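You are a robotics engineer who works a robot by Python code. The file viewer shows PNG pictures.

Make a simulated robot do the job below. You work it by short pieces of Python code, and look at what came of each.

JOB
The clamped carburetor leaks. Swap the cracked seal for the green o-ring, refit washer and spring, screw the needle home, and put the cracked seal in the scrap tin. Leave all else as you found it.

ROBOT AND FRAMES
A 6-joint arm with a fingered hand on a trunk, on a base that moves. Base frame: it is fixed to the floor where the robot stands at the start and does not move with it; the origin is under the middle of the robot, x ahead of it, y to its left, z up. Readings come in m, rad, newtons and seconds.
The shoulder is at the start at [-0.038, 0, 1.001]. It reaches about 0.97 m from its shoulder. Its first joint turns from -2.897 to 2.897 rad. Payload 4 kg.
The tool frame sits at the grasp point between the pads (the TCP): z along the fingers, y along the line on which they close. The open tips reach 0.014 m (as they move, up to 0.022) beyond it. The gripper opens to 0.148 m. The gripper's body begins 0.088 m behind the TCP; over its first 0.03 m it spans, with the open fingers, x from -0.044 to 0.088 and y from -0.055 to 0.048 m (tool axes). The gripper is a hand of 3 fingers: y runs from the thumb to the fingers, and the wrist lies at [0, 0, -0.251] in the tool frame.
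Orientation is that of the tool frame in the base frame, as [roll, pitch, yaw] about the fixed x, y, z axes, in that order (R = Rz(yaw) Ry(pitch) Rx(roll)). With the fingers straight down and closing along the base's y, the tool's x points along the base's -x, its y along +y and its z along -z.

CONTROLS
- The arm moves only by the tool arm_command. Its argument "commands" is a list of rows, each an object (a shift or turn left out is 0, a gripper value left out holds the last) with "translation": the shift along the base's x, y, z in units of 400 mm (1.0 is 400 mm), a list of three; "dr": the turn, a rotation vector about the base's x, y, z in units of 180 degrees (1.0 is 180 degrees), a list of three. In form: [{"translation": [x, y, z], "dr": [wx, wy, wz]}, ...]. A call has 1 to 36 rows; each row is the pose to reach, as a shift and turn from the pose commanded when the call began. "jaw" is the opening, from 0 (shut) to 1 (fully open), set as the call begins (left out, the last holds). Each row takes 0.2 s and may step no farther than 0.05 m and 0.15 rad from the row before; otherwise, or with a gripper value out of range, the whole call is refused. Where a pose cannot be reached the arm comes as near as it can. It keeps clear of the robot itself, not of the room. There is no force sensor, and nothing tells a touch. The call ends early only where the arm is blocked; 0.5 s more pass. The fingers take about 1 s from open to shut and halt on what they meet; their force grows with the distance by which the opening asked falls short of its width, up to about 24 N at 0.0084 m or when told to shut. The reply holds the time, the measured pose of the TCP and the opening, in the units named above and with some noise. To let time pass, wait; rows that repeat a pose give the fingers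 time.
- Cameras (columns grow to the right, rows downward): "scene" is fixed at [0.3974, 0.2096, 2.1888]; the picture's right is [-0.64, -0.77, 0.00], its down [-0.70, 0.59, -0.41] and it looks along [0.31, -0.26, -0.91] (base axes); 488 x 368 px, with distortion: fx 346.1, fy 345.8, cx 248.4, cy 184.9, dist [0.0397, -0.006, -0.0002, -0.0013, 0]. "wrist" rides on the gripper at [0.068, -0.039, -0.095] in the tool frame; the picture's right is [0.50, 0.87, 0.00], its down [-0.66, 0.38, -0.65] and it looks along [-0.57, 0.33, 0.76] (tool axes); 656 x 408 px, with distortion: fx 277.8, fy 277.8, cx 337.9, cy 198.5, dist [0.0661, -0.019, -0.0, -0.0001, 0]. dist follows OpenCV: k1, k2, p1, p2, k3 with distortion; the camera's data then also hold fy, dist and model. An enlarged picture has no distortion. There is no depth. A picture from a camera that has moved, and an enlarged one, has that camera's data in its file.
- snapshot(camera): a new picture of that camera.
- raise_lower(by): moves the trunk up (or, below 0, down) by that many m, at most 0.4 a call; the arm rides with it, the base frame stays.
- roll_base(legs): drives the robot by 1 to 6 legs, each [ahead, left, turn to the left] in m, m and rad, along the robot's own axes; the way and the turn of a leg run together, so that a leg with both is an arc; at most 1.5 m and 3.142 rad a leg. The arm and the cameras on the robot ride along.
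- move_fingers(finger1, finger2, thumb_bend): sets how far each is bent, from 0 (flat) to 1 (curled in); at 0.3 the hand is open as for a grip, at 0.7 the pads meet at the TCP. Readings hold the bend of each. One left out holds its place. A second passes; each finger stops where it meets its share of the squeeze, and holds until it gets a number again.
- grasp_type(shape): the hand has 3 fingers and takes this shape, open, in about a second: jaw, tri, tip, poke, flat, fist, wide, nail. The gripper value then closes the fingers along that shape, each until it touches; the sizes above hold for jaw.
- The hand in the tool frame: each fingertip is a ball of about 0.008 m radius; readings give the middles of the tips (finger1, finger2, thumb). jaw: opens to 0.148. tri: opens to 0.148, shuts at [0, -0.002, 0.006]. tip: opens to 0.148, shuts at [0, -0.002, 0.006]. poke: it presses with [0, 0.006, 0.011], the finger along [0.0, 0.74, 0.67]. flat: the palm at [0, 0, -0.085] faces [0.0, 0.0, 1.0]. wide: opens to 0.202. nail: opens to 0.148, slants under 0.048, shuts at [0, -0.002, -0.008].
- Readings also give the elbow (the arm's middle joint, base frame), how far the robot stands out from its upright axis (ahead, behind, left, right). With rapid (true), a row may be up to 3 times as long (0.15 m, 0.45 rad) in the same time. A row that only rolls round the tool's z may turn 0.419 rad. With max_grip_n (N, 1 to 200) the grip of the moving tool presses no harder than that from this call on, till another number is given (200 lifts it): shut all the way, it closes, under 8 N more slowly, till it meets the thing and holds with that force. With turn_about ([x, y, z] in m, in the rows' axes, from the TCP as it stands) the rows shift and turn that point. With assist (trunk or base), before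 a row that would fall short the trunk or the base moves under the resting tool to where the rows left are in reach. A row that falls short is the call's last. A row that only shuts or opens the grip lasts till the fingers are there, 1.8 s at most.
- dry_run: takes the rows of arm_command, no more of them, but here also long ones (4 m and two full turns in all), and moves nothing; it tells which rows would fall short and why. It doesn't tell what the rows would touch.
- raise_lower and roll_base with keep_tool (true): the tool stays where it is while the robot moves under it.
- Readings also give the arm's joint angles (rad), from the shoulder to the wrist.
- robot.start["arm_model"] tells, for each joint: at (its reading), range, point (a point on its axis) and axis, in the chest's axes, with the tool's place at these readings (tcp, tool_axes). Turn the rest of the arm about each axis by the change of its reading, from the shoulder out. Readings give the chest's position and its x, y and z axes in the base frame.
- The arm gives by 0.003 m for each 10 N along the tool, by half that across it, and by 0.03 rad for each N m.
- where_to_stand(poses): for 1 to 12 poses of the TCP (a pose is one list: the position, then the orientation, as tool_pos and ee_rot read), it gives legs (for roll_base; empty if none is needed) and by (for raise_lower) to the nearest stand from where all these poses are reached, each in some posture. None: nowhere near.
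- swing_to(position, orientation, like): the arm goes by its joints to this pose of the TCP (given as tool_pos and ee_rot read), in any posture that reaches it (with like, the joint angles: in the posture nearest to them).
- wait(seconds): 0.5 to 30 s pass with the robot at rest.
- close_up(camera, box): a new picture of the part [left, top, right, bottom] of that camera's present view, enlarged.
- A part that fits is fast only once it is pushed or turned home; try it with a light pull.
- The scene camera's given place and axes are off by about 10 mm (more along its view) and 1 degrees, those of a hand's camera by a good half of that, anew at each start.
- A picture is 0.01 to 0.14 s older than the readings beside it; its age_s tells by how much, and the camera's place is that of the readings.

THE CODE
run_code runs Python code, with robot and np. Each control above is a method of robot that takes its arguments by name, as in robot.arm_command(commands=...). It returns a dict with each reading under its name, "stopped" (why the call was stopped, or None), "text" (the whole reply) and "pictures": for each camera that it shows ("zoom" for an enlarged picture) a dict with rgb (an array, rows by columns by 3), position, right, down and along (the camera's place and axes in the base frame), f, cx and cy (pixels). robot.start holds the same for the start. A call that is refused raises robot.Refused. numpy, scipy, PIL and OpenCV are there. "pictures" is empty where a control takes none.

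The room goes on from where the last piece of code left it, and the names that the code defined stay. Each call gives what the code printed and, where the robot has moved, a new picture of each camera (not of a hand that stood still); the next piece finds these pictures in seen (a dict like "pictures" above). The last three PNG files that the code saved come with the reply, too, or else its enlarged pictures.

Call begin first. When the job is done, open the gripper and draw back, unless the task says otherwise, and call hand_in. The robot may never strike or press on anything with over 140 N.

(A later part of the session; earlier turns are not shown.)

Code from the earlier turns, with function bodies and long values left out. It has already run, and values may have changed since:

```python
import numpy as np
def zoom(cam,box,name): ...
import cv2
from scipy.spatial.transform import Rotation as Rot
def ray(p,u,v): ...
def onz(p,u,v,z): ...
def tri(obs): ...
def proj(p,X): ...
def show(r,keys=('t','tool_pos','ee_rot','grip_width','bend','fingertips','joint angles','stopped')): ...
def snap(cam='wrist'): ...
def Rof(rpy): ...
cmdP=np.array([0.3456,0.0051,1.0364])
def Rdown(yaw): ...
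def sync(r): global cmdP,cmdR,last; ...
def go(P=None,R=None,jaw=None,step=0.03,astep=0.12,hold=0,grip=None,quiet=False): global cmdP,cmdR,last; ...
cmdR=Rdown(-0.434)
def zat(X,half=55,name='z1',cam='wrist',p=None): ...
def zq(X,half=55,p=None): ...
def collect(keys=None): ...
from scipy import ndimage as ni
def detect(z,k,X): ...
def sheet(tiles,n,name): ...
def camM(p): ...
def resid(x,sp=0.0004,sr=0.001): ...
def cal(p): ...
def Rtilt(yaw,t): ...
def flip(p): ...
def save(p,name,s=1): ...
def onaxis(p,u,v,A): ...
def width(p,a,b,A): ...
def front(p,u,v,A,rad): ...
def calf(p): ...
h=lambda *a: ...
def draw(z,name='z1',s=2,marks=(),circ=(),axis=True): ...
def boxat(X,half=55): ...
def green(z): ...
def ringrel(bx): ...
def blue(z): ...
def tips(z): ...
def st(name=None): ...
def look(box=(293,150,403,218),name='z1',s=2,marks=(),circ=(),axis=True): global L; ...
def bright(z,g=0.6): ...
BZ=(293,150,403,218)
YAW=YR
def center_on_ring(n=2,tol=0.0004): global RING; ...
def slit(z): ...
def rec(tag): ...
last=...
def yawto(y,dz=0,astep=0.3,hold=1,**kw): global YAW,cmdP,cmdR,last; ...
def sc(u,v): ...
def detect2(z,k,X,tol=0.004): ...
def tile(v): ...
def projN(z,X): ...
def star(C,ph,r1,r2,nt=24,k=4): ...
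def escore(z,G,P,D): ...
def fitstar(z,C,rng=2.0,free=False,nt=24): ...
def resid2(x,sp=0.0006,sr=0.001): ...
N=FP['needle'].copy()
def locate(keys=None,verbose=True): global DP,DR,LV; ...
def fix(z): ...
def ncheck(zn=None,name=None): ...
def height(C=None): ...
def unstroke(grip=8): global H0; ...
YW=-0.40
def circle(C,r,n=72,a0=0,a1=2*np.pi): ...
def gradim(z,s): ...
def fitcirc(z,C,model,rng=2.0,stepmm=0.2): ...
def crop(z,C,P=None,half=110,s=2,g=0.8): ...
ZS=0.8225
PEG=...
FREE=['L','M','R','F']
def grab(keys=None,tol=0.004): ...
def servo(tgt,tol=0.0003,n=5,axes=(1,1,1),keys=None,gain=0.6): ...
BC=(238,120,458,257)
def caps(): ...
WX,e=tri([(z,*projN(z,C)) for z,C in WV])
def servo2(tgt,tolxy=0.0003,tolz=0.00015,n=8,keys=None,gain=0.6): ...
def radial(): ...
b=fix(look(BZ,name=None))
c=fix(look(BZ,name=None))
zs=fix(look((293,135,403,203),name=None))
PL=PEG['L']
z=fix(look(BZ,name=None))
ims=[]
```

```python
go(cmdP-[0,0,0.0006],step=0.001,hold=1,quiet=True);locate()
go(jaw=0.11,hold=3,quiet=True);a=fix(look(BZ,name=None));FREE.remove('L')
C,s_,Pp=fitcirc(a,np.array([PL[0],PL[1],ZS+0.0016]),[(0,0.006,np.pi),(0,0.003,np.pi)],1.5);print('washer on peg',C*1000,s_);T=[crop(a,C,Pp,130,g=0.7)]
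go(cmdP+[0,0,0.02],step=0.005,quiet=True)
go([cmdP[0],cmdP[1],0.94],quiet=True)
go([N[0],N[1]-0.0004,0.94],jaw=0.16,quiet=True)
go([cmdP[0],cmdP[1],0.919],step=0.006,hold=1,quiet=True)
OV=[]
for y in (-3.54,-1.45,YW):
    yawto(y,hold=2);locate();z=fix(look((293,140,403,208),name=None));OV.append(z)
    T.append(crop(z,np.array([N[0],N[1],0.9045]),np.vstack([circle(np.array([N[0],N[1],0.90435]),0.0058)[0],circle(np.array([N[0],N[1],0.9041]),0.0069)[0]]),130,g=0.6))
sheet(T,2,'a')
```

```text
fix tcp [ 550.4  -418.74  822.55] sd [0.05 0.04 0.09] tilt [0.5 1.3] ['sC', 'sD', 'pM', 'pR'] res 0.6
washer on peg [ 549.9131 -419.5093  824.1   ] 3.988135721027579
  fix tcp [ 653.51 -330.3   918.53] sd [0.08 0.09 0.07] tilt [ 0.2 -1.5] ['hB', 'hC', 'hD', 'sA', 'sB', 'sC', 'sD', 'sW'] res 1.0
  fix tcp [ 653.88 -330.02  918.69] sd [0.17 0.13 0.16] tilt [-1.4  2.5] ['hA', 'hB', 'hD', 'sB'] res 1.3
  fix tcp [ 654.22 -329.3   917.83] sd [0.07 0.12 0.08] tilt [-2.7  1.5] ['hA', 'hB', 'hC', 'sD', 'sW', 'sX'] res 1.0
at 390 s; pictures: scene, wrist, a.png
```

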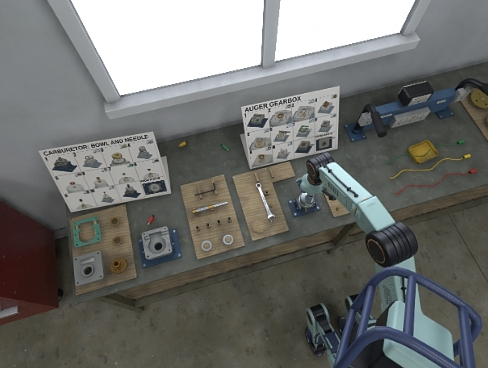

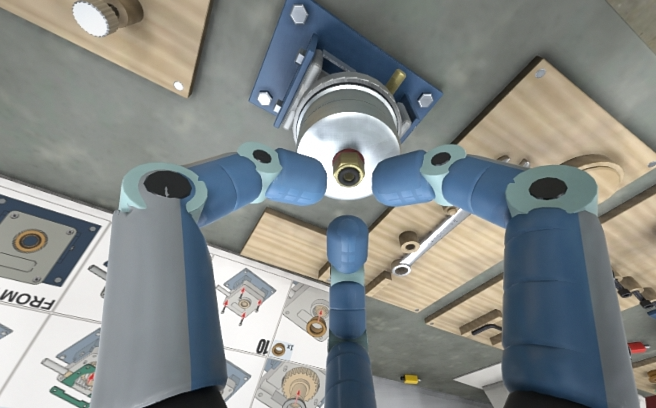

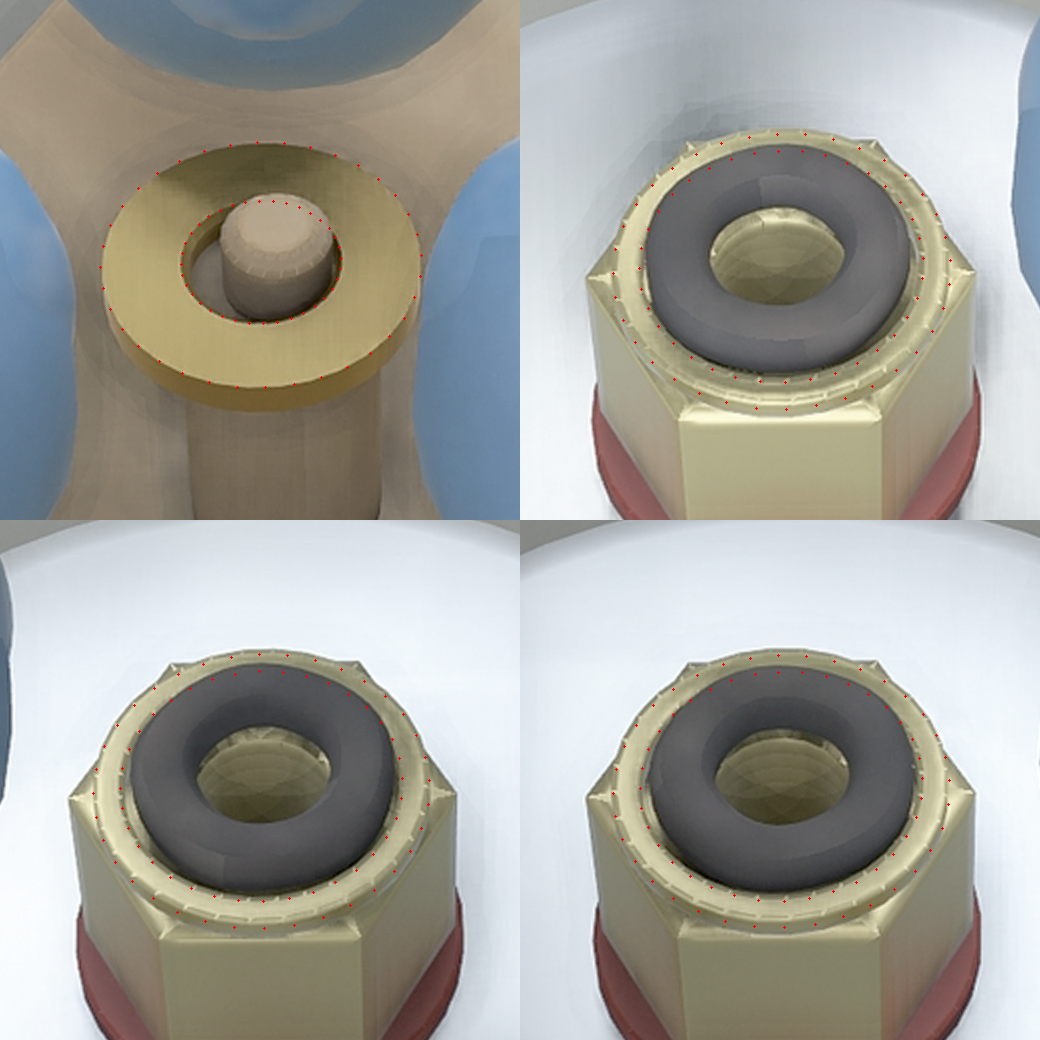

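```python
def caps():
    z=look(BC,name=None);im=z['rgb'].astype(float)
    m=ni.binary_opening((im.mean(2)<105)&(im[...,2]<im[...,0]*1.25)&(im[...,2]>im[...,0]*0.72),iterations=3)
    mint=(im[...,1]>im[...,0]*1.08)&(im[...,1]>im[...,2]*0.95)
    lab,n=ni.label(m);out=[]
    for i in range(1,n+1):
        k=lab==i;A=k.sum()
        if 700<A<2600 and mint[ni.binary_dilation(k,iterations=7)&~ni.binary_dilation(k,iterations=3)].mean()>0.6:
            yy,xx=np.nonzero(k)
            if abs(xx.mean()-315)>120: out.append((round(float(xx.mean()),1),round(float(yy.mean()),1)))
    return sorted(out),z
def radial():
    c,_=caps()
    return (round(12.4+(c[1][0]-c[0][0]-413.5)/16.3,2),c) if len(c)==2 else c
def dark(z,C):
    im=z['rgb'].astype(float);m=(im.mean(2)<85)&(im[...,2]>im[...,0]*0.88)&(im[...,2]<im[...,0]*1.3)
    m=ni.binary_opening(m,iterations=2);lab,n=ni.label(m);u=projN(z,C);best=None
    for i in range(1,n+1):
        k=ni.binary_fill_holes(lab==i);yy,xx=np.nonzero(k)
        if len(xx)>4000 and (best is None or np.hypot(xx.mean()-u[0],yy.mean()-u[1])<best[0]): best=(np.hypot(xx.mean()-u[0],yy.mean()-u[1]),xx.mean(),yy.mean(),len(xx))
    return best
dd=[dark(z,np.array([N[0],N[1],0.9046])) for z in OV];print(dd)
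if all(d is not None for d in dd): print('seal',*tri([(z,d[1],d[2]) for z,d in zip(OV,dd)]))
go(jaw=0.065,hold=4,quiet=True);print(radial(),last['grip_width'],last['fingertips'])
go(cmdP+[0.0002,0.0001,-0.008],step=0.003,hold=1,quiet=True)
t,_=servo2([N[0],N[1],0.9075],tolxy=0.0003,tolz=0.0006,n=6)
a=fix(look(BZ,name=None));draw(bright(a,0.6),'z1',circ=[(np.array([N[0],N[1],0.90435]),0.007)]);print(radial())
```

```text
[(np.float64(2.511689110665329), np.float64(333.794395736634), np.float64(210.7572631940863), 11634), (np.float64(1.5622124895822103), np.float64(311.88169720013826), np.float64(202.92974421016245), 11572), (np.float64(0.9818621772738576), np.float64(322.459112959113), np.float64(190.82588357588358), 11544)]
seal [ 0.6545 -0.3292  0.9046] [7.228138696190866e-05, 3.3658013688619786e-05, 7.057399611304097e-05]
(12.73, [(115.0, 267.8), (533.8, 278.7)]) 0.0123 [[0.0091, 0.0061, -0.0092], [-0.0107, 0.0055, -0.0084], [-0.0002, -0.0139, -0.0092]]
  off [ 0.23  0.37 -3.21] 6;  off [ 0.13  0.42 -0.6 ] 6;  off [0.25 0.42 0.77] 6;  off [-0.4  -0.27 -0.19] 6;  off [-0.38 -0.37 -0.14] 6;  off [ 1.25 -0.35 -0.17] 6;
(12.76, [(114.6, 268.2), (533.9, 278.7)])
at 395 s; pictures: scene, wrist, z1.png
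```

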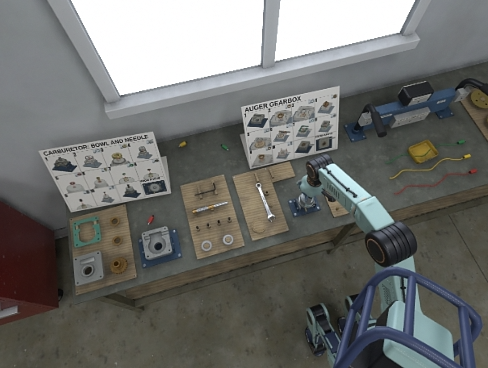

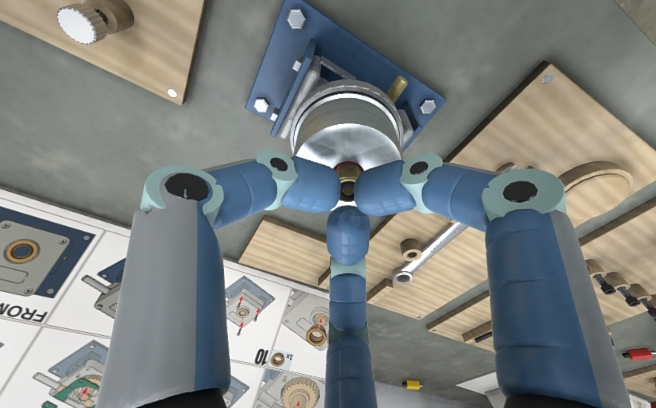

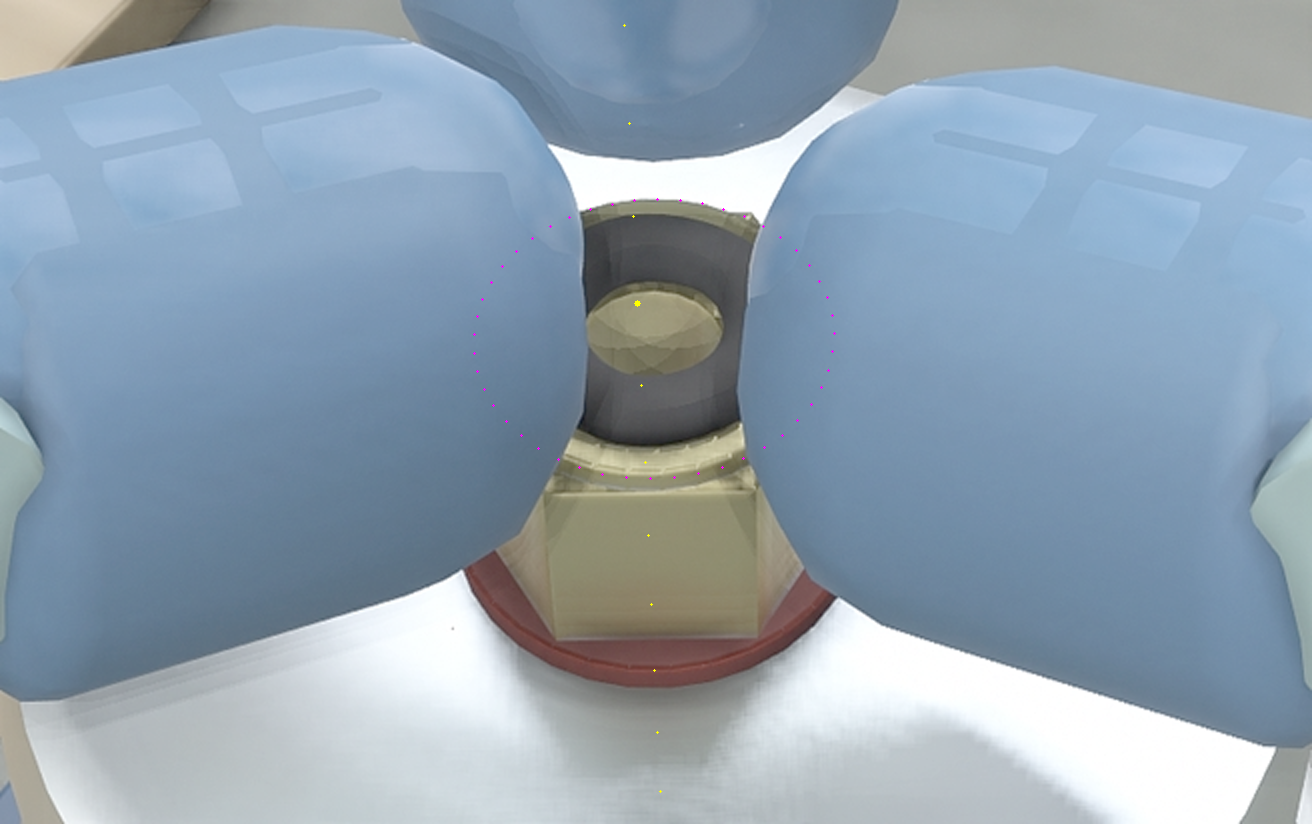

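```python
def nudge(d):
    """shift the TCP sideways by tilting about the wrist centre"""
    a=cmdR.apply([0,0,0.251]);w=np.cross(a,[d[0],d[1],0])/0.251**2;q=Rot.from_rotvec(w)
    go(cmdP+q.apply(a)-a,q*cmdR,hold=1,quiet=True)
def untilt():
    go(None,Rdown(YAW),quiet=True)
def fine(tgt,tolxy=0.0002,tolz=0.0003,n=10,keys=None,off=None):
    for i in range(n):
        t,Rt=locate(keys,verbose=False)
        if off is not None: t=t+Rt.apply(off)
        d=np.asarray(tgt)-t;print(' ',np.round(d*1000,2),end=';')
        okz=abs(d[2])<tolz;okxy=np.abs(d[:2]).max()<tolxy
        if (okz and okxy) or i==n-1: break
        if not okz or np.abs(d[:2]).max()>0.0015:
            dd=d*np.where(np.abs(d)>0.0015,0.8,0.5);dd[:2]*=np.abs(d[:2])>0.0008;dd[2]*=(not okz)
            go(cmdP+dd,step=0.003,hold=1,quiet=True)
        else: nudge(d*0.7)
    print(' tilt',np.round(Rt.apply([0,0,1])[:2]*1000,1),len(LV['o']));return t,Rt
go(jaw=0.11,hold=3,quiet=True)
t,_=fine([N[0],N[1],0.9058],tolz=0.00025,n=12)
a=fix(look(BZ,name=None));draw(bright(a,0.6),'z1',circ=[(np.array([N[0],N[1],0.90435]),0.007)]);print(radial())
```

```text
[ 1.07 -0.33 -1.83];  [-0.22 -0.59 -0.09];  [-0.1  -0.68 -0.29];  [-0.99  0.04 -0.27];  [-0.25  0.78 -0.29];  [-0.31  0.75 -0.3 ];  [ 0.55  0.11 -0.33];  [0.29 0.44 0.68];  [0.24 0.48 0.41];  [0.24 0.46 0.4 ];  [ 1.15 -0.23 -0.7 ];  [-0.3  -0.1  -0.69]; tilt [-2.   1.7] 6
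(15.97, [(80.6, 284.1), (552.3, 288.0)])
at 402 s; pictures: scene, wrist, z1.png
```

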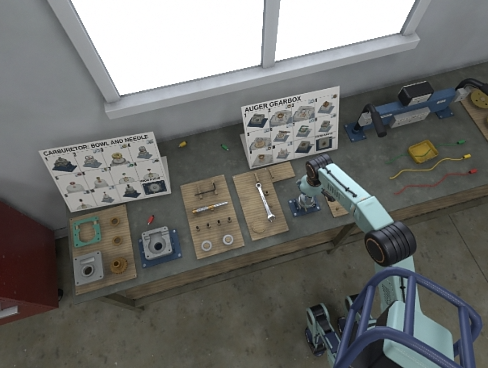

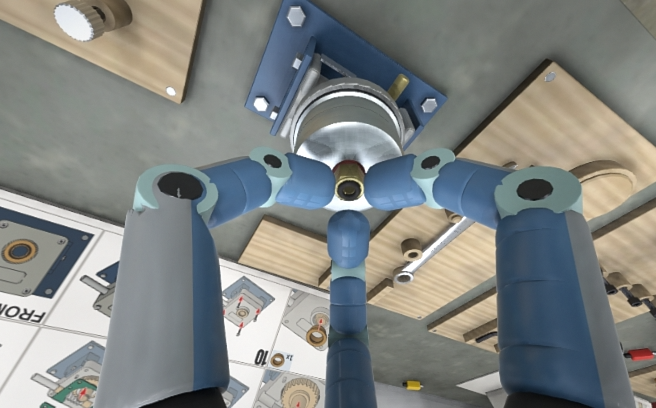

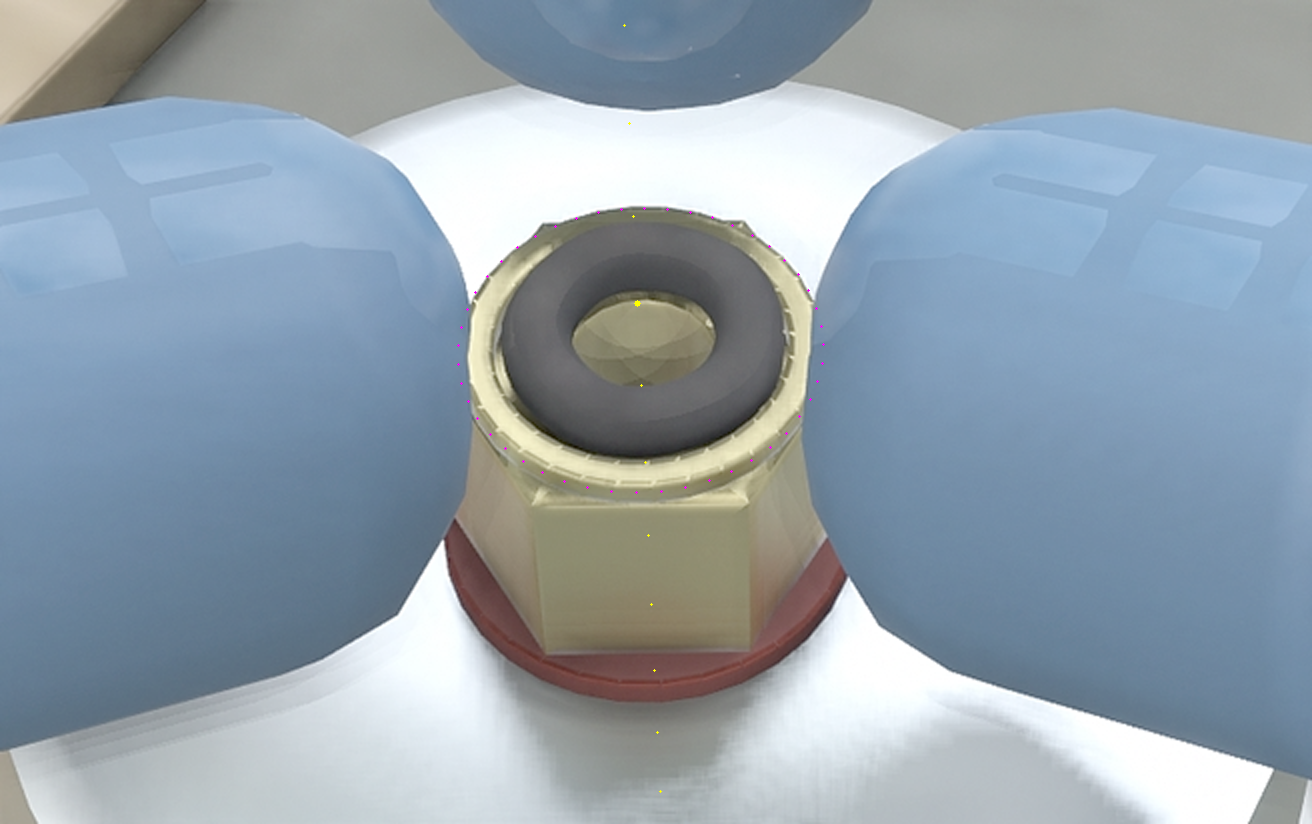

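```python
go(cmdP+[0,0,0.012],Rdown(YAW),step=0.004,hold=1,quiet=True)
AM=robot.start['arm_model'];JI=[0,1,3,4,5,6]
def fk(q,r):
    """tool pose and Jacobian in the base frame"""
    Rm=np.eye(3);p=np.zeros(3);ax=[];pt=[]
    for i in JI:
        a=Rm@np.array(AM['axis'][i]);o=Rm@np.array(AM['point'][i])+p;a/=np.linalg.norm(a);ax.append(a);pt.append(o)
        Q=Rot.from_rotvec(a*(q[i]-AM['at'][i])).as_matrix();Rm=Q@Rm;p=Q@(p-o)+o
    t=Rm@np.array(AM['tcp'])+p;Cc=np.array(r['chest axes']).T
    J=np.array([np.concatenate([Cc@np.cross(a,t-o),Cc@a]) for a,o in zip(ax,pt)]).T
    return Cc@t+np.array(r['chest position']),J
tt,JAC=fk(last['joint angles'],last);print(tt,last['tool_pos']);print(JAC)
def jmove(dq):
    v=JAC@np.asarray(dq);go(cmdP+v[:3],Rot.from_rotvec(v[3:])*cmdR,hold=1,quiet=True)
def redpx():
    z=look((293,130,403,198),name=None);im=z['rgb'].astype(float);m=(im[...,0]>im[...,1]*1.6)&(im[...,0]>im[...,2]*1.6);yy,xx=np.nonzero(m);return np.array([xx.mean(),yy.mean()])
for j,stp in ((0,0.0004),(1,0.0004),(2,0.0004),(3,0.001),(4,0.001)):
    u0=redpx();out=[];pr=u0
    for s in [1]*8+[-1]*8:
        dq=np.zeros(6);dq[j]=s*stp;jmove(dq);u=redpx();out.append(round(float(np.linalg.norm(u-pr))/12,2));pr=u
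    print('joint',j,'mm per step',round(np.linalg.norm(JAC[:3,j])*stp*1000,2),out,'net',np.round((u-u0)/12,2))
```

```text
[ 0.6551 -0.3276  0.9173] [0.655, -0.3282, 0.9184]
[[-0.1571 -0.0753 -0.3443  0.0541 -0.2436 -0.    ]
 [-0.5694  0.0412  0.1018  0.2221  0.0593 -0.0001]
 [-0.0194 -0.5855 -0.3294  0.0002  0.0008 -0.    ]
 [-0.1778  0.2517  0.2517  0.8849  0.2366 -0.0029]
 [ 0.0825  0.9671  0.9671 -0.215   0.9716  0.0018]
 [-0.9806  0.0357  0.0357 -0.4132  0.001  -1.    ]]
joint 0 mm per step 0.24 [0.19, 0.89, 0.67, 0.19, 0.9, 0.05, 0.02, 0.01, 0.02, 0.02, 0.79, 0.09, 0.01, 0.02, 0.0, 0.4] net [-0.92  0.19]
joint 1 mm per step 0.24 [0.13, 0.02, 0.02, 0.02, 0.03, 0.05, 0.55, 0.7, 0.43, 0.17, 0.01, 0.01, 0.01, 0.37, 0.17, 0.02] net [-0.05  0.34]
joint 2 mm per step 0.19 [0.03, 0.0, 0.51, 0.04, 1.18, 0.02, 0.04, 0.02, 0.01, 0.0, 0.0, 0.0, 0.92, 0.86, 0.29, 0.0] net [ 0.23 -0.66]
joint 3 mm per step 0.23 [0.02, 0.0, 0.01, 0.98, 0.19, 0.02, 0.01, 0.01, 0.0, 0.03, 0.03, 0.01, 0.02, 0.02, 0.02, 0.81] net [-0.23  0.19]
joint 4 mm per step 0.25 [0.07, 0.02, 0.02, 0.01, 0.9, 0.01, 0.01, 0.61, 0.64, 0.13, 0.03, 1.08, 0.42, 0.03, 0.01, 0.01] net [ 0.41 -0.44]
at 444 s; pictures: scene, wrist, 1897_zoom.png, 1899_zoom.png, 1901_zoom.png
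```

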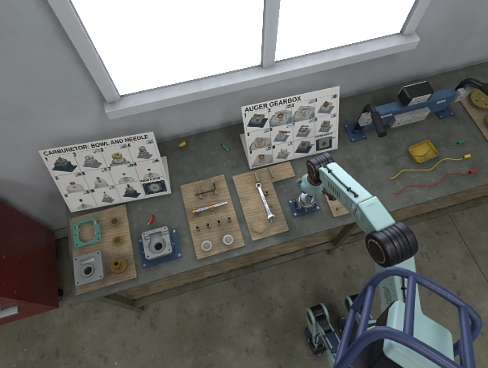

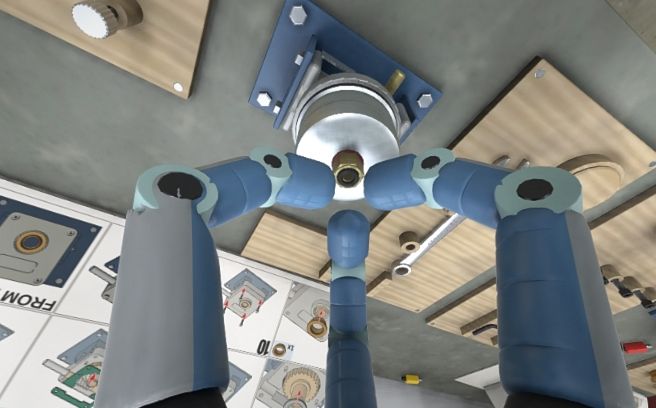

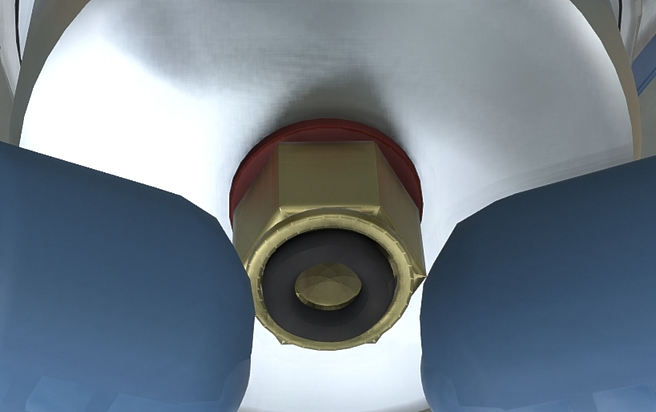

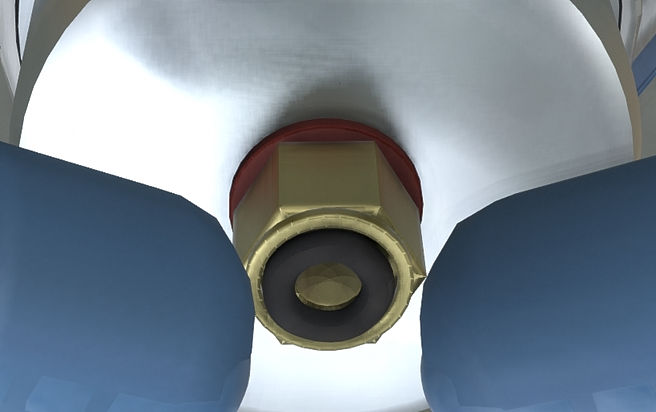

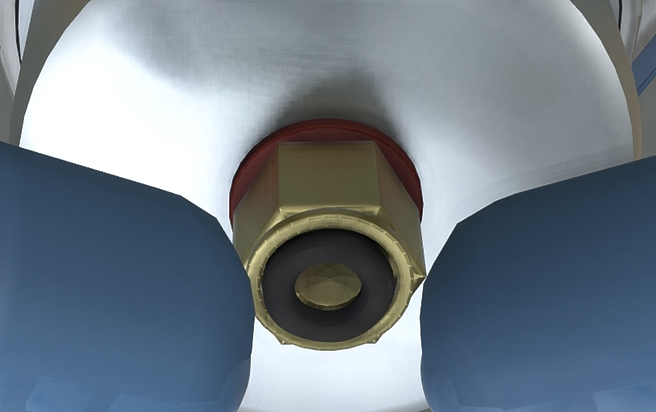

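```python
def fine(tgt,tolxy=0.0003,tolz=0.0003,n=14,keys=None,off=None,gain=0.45,zlo=None):
    for i in range(n):
        t,Rt=locate(keys,verbose=False)
        if off is not None: t=t+Rt.apply(off)
        d=np.asarray(tgt)-t;print(' ',np.round(d*1000,2),end=';')
        ok=abs(d[2])<tolz and np.linalg.norm(d[:2])<tolxy
        if ok or i==n-1: break
        dd=np.where(np.abs(d)>0.0015,d-np.sign(d)*0.0006,d*gain)
        go(cmdP+dd,step=0.003,hold=1,quiet=True)
    print(' OK' if ok else ' NOT within tolerance',len(LV['o']));return t,Rt,ok
go(None,Rdown(YAW),quiet=True)
t,_,ok=fine([N[0],N[1],0.9058],tolxy=0.00055,tolz=0.0003)
if ok:
    go(jaw=0.0,grip=2,hold=4);print(radial());locate();b=fix(look(BZ,name=None));draw(bright(b,0.5),'z1',circ=[(np.array([N[0],N[1],0.9046]),0.0055),(np.array([N[0],N[1],0.9046]),0.00275)])
```

```text
[  0.66   0.01 -11.7 ];  [-0.19  0.46 -1.64];  [-0.12  0.38 -0.77];  [-0.1   0.4  -0.45];  [-0.66  0.01 -0.54];  [-0.12  0.39  0.6 ];  [ 0.66 -0.1   0.62];  [-0.67 -0.36 -0.33];  [-0.26 -0.17 -0.27]; OK 6
pos [ 0.6551 -0.3278  0.906 ] err mm [ 0.4  1.1 -0.2] rot err [ 0.001  0.003 -0.002] w 0.0054
(10.73, [(121.3, 271.7), (507.6, 267.9)])
  fix tcp [ 654.73 -328.9   906.01] sd [0.06 0.12 0.07] tilt [-2.4  1.2] ['hA', 'hB', 'hC', 'sD', 'sW', 'sX'] res 1.1
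at 451 s; pictures: scene, wrist, z1.png
```

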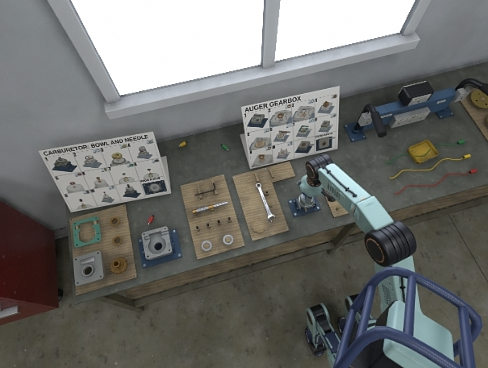

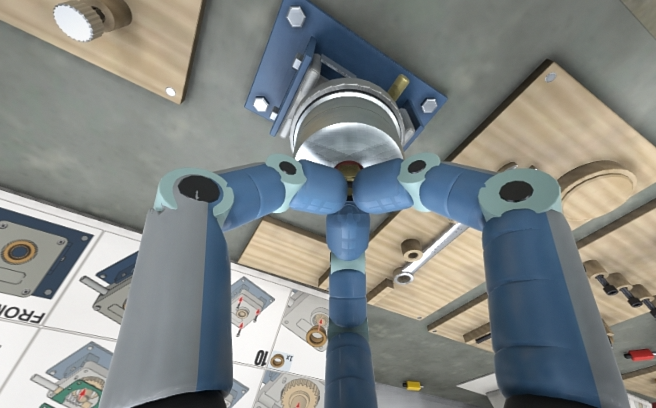

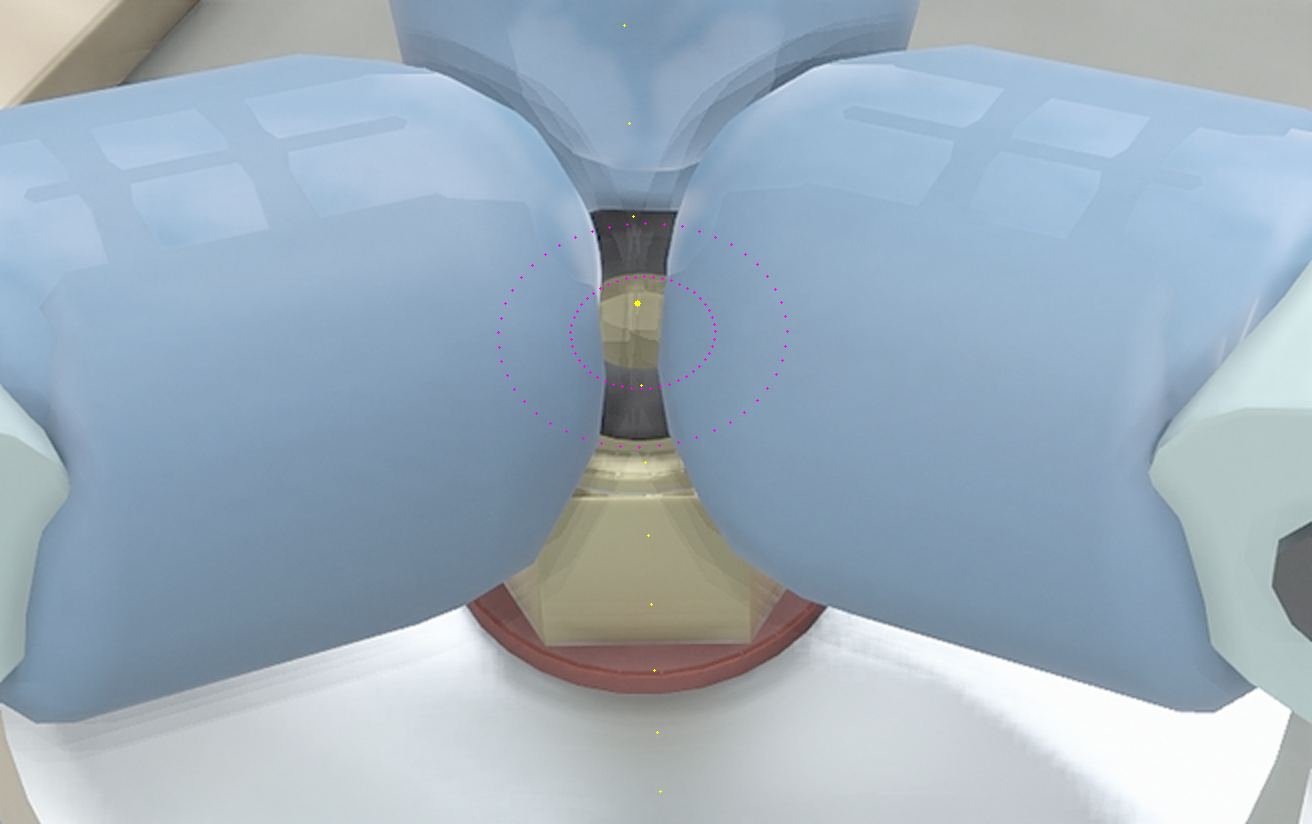

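```python
ims=[]
def strip(tag=''):
    im=bright(look(BZ,name=None),0.5)['rgb'][:,190:450].copy();cv2.putText(im,str(tag),(3,14),0,0.5,(255,255,0),1);ims.append(im)
strip('0')
for dz in (0.0015,0.002,0.003):
    go(cmdP+[0,0,dz],step=0.0007,hold=1,quiet=True);print(radial());strip(dz)
last=robot.wait(seconds=3);print(radial());strip('wait')
sheet(ims,5,'a')
```

```text
(10.03, [(126.0, 269.8), (500.8, 263.6)])
(9.96, [(126.9, 268.9), (500.6, 263.4)])
(7.8, [(145.3, 263.9), (483.8, 260.0)])
(7.8, [(145.2, 263.8), (483.8, 259.9)])
at 458 s; pictures: scene, wrist, a.png
```

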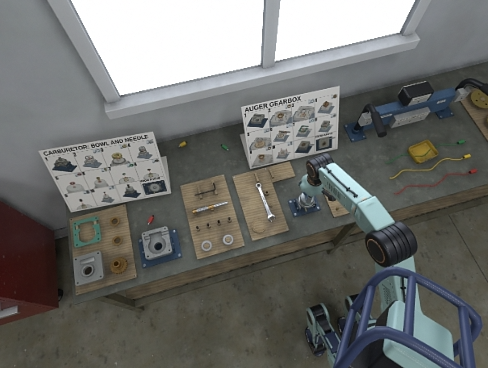

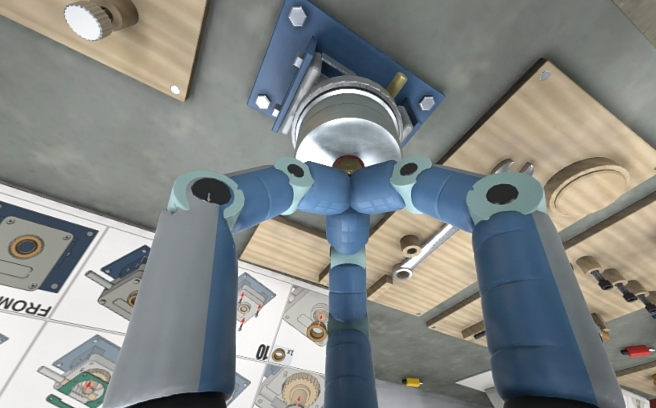

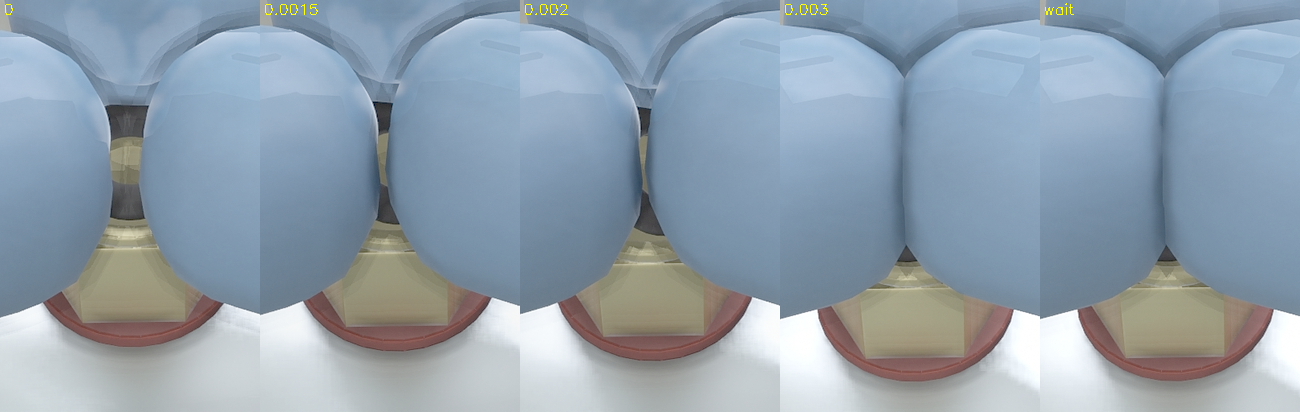

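```python
go(jaw=0.14,hold=3,quiet=True);locate();z=fix(look(BZ,name=None));draw(bright(z,0.6),'z1',circ=[(np.array([N[0],N[1],0.9046]),0.0055)]);
d=dark(z,np.array([N[0],N[1],0.9046]));print(d,onz(z,d[1],d[2],0.9046))
```

```text
fix tcp [ 654.01 -329.2   912.2 ] sd [0.07 0.14 0.07] tilt [-2.3  1.6] ['hA', 'hB', 'hC', 'sD', 'sW', 'sX'] res 1.2
(np.float64(8.117333330239292), np.float64(318.3474291955996), np.float64(199.7582117500195), 12817) [ 0.6552 -0.3288  0.9046]
at 460 s; pictures: scene, wrist, z1.png
```

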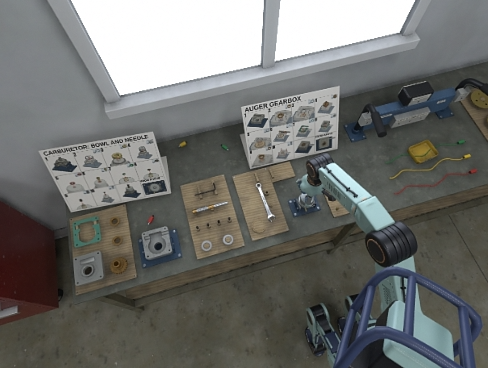

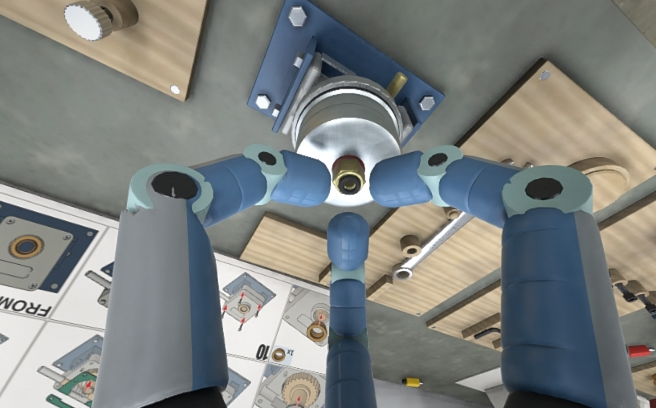

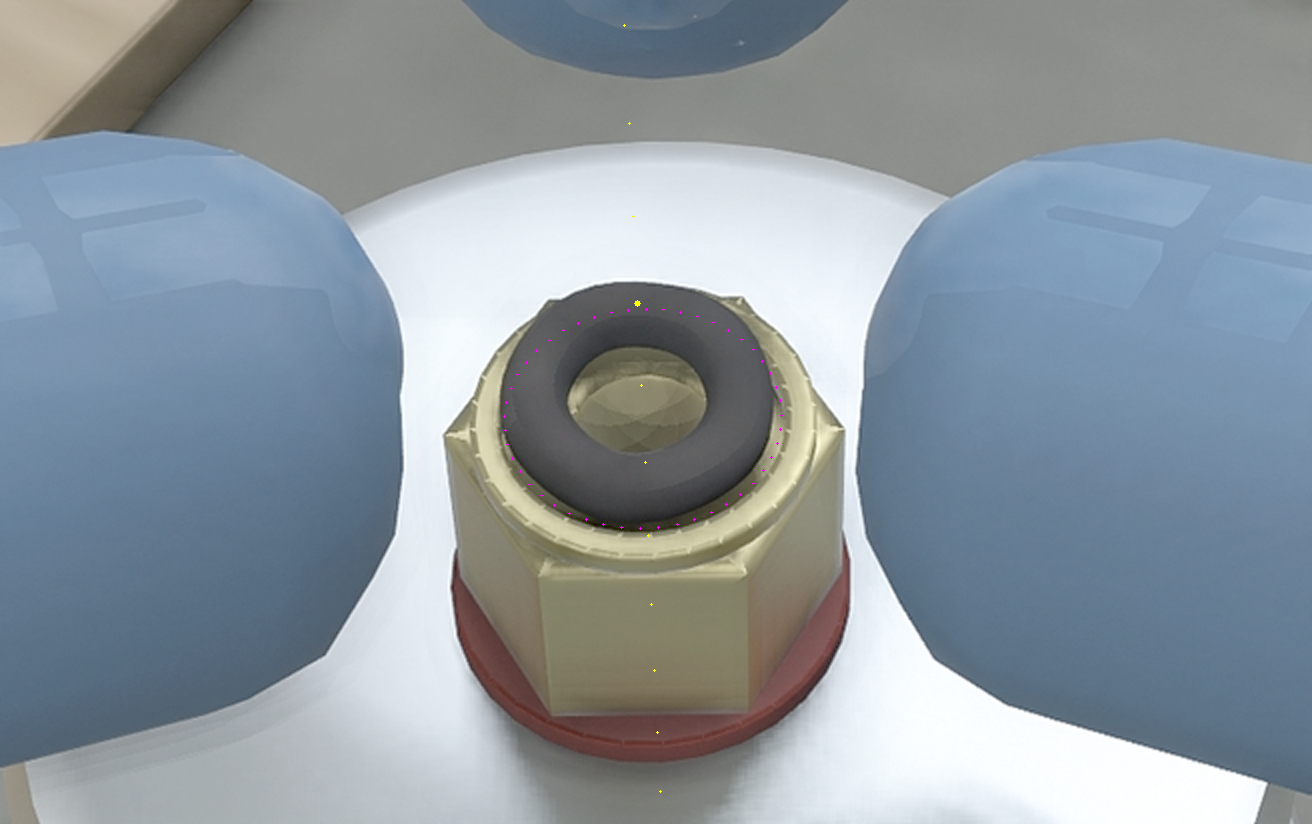

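```python
def fingers():
    c,z=caps();zz=look(BZ,name=None);m=blue(zz);col=m[:, 322:330].mean(1)>0.5;far=int(np.argmin(col)) if col[0] else -1
    if len(c)!=2: return None,far
    return (round(12.4+(314-c[0][0]-206.75)/8.15,1),round(12.4+(c[1][0]-314-206.75)/8.15,1),round(10.75+(101-far)/8.6,1)),(c[0][1],c[1][1],far)
for j in (0.06,0.05,0.055,0.06):
    go(jaw=0.11,hold=2,quiet=True);go(jaw=j,hold=6,quiet=True);print(j,last['grip_width'],fingers(),[round(np.hypot(*p[:2])*1000,1) for p in last['fingertips']],[p[2] for p in last['fingertips']])
```

```text
0.06 0.0084 ((12.2, 12.7, 11.9), (277.6, 275.8, 91)) [np.float64(12.6), np.float64(11.7), np.float64(11.7)] [-0.0077, -0.0071, -0.0081]
0.05 0.0076 ((11.3, 12.1, 11.3), (274.7, 272.3, 96)) [np.float64(11.1), np.float64(12.0), np.float64(11.9)] [-0.0079, -0.0084, -0.009]
0.055 0.008 ((12.3, 12.3, 12.0), (275.5, 275.2, 90)) [np.float64(12.4), np.float64(10.6), np.float64(11.8)] [-0.0082, -0.0088, -0.007]
0.06 0.009 ((12.5, 12.6, 12.6), (273.8, 275.7, 85)) [np.float64(12.9), np.float64(12.7), np.float64(11.7)] [-0.0088, -0.0075, -0.0079]
at 474 s; pictures: scene, wrist, 2043_zoom.png, 2046_zoom.png, 2047_zoom.png
```

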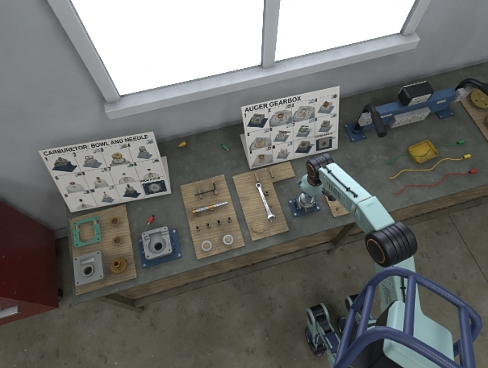

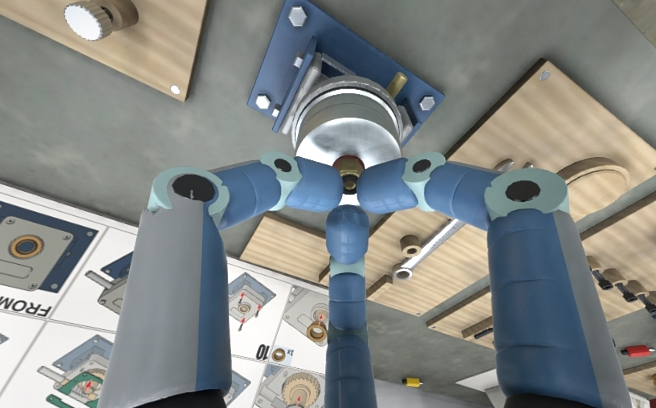

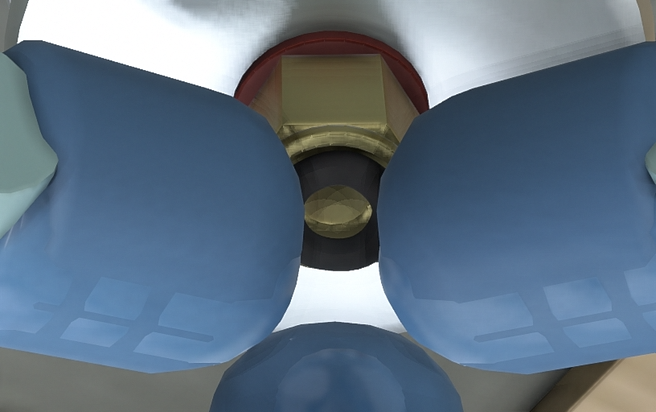

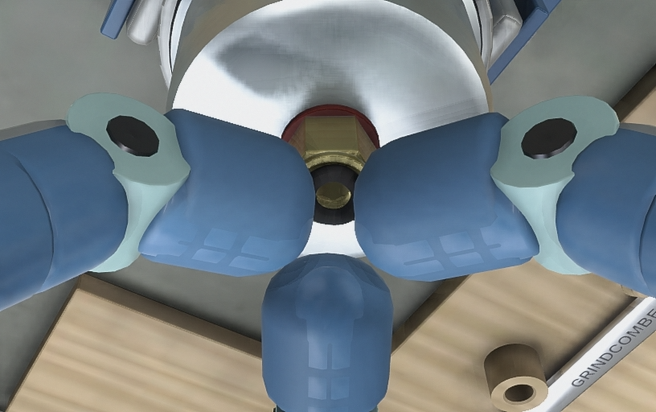

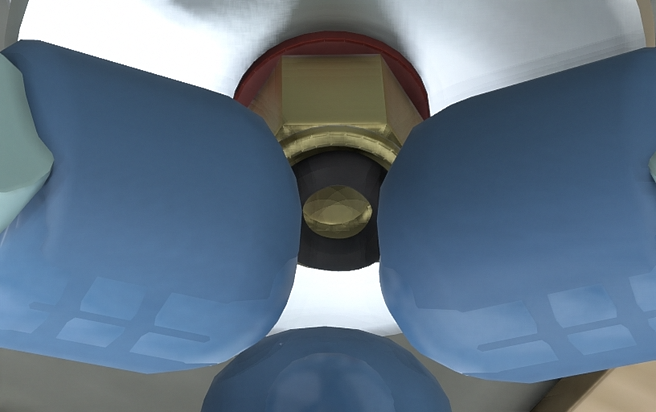

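```python
for k in range(6):
    go(jaw=0.11,hold=2,quiet=True);go(jaw=0.054,hold=6,quiet=True);f,e=fingers();print(f,e)
    if f and min(f)>=11.7 and max(f)<=12.45: break
t,_,ok=fine([N[0]+0.0001,N[1],0.9078],tolxy=0.00035,tolz=0.0006)
print(fingers())
ims=[];strip('above')
for i in range(4):
    go(cmdP-[0,0,0.001],step=0.0005,hold=1,quiet=True);t,_=locate(verbose=False);print(np.round(cmdP[2]*1000,1),np.round((t-[N[0],N[1],0])*1000,2),fingers());strip(i)
sheet(ims,5,'a')
```

```text
(12.4, 12.2, 11.7) (276.7, 273.8, 93)
  [ 0.59  0.08 -4.39];  [ 0.51 -0.04 -1.25];  [ 0.46  0.12 -0.09];  [ 0.47  0.09 -0.25];  [ 0.46  0.12 -0.25];  [ 0.46  0.11 -0.25];  [-0.99 -0.03 -0.11];  [-0.91 -0.03 -0.21];  [-0.21 -0.54 -0.2 ];  [ 0.32 -0.15  0.45];  [ 0.24 -0.28  0.35];  [ 0.25 -0.29  0.35];  [ 0.25 -0.27  0.36];  [-0.45  0.42 -0.38]; NOT within tolerance 6
((12.4, 12.1, 11.7), (276.7, 273.8, 93))
907.4 [  0.36  -0.02 907.17] ((12.4, 12.1, 11.7), (277.0, 273.9, 93))
906.4 [  0.4   -0.09 906.43] ((12.4, 12.2, 11.7), (276.8, 273.8, 93))
905.4 [  0.44  -0.25 905.37] ((12.4, 12.1, 11.7), (276.7, 273.6, 93))
904.4 [  0.31  -0.07 904.32] ((12.4, 12.1, 11.8), (276.7, 273.8, 92))
at 488 s; pictures: scene, wrist, a.png
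```

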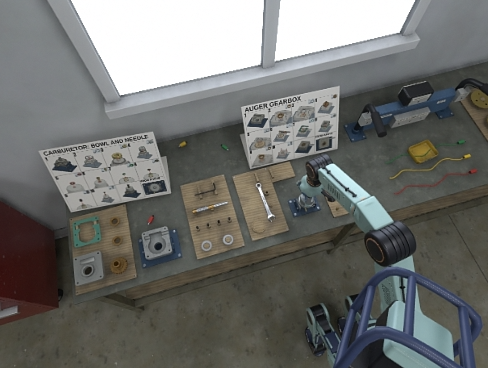

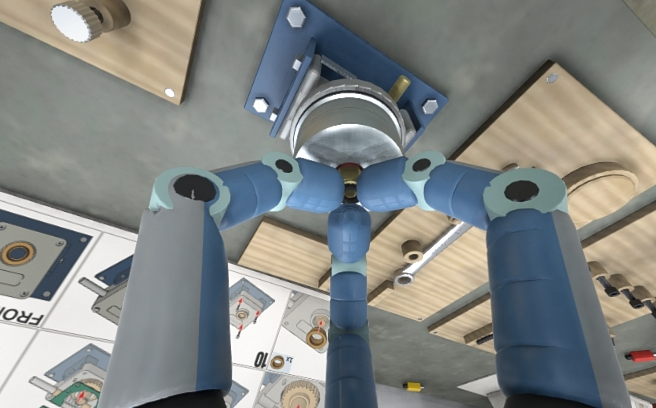

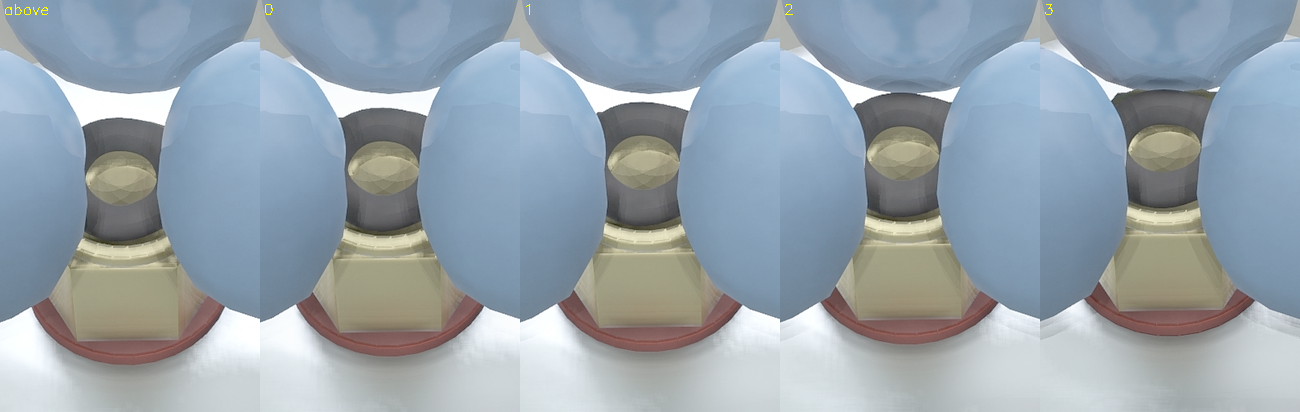

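```python
ims=[];strip('now')
for i in range(3):
    go(cmdP-[0,0,0.0008],step=0.0004,hold=1,quiet=True);t,_=locate(verbose=False);print(np.round(cmdP[2]*1000,1),np.round((t-[N[0],N[1],0])*1000,2),fingers());strip(i)
sheet(ims,4,'a')
```

```text
903.6 [  0.52  -0.3  903.87] ((12.8, 12.1, 12.0), (276.3, 273.3, 90))
902.8 [  0.2    0.05 903.93] ((12.3, 12.1, 12.4), (275.3, 273.5, 87))
902.0 [  0.07   0.2  903.73] ((12.2, 12.6, 13.1), (274.9, 274.8, 81))
at 490 s; pictures: scene, wrist, a.png
```

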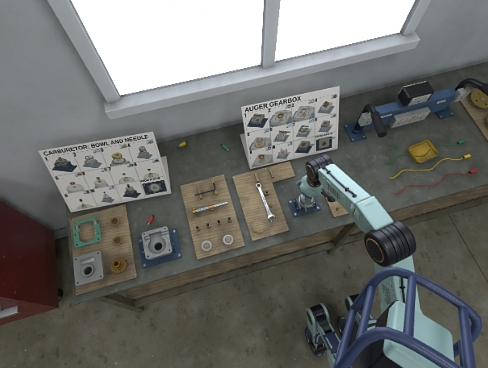

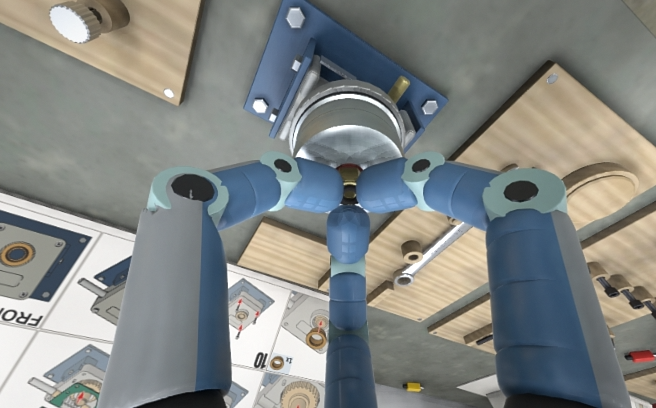

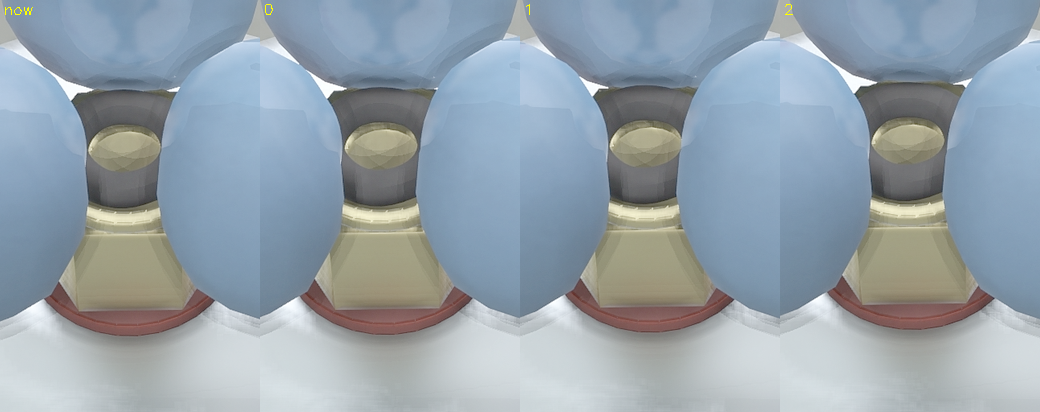

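```python
ims=[];strip('open')
go(jaw=0.0,grip=5,hold=4,quiet=True);t,_=locate();print(last['grip_width'],fingers());strip('shut')
for dz in (0.002,0.0015,0.0015):
    go(cmdP+[0,0,dz],step=0.0007,hold=1,quiet=True);t,_=locate(verbose=False);print(np.round((t-[N[0],N[1],0])*1000,2),last['grip_width'],fingers());strip(dz)
sheet(ims,5,'a')
```

```text
fix tcp [ 654.97 -329.09  903.13] sd [0.07 0.15 0.07] tilt [-2.7  1.9] ['hA', 'hB', 'hC', 'sD', 'sW', 'sX'] res 1.1
0.0085 ((12.7, 12.3, 12.5), (276.5, 274.0, 86))
[  0.45   0.1  903.24] 0.0084 ((12.6, 12.3, 12.4), (276.4, 273.9, 87))
[  0.44   0.3  903.7 ] 0.0078 ((12.3, 12.4, 12.3), (275.8, 274.7, 88))
[  0.67   0.19 906.49] 0.0067 ((11.0, 11.3, 10.6), (271.2, 269.5, 102))
at 494 s; pictures: scene, wrist, a.png
```

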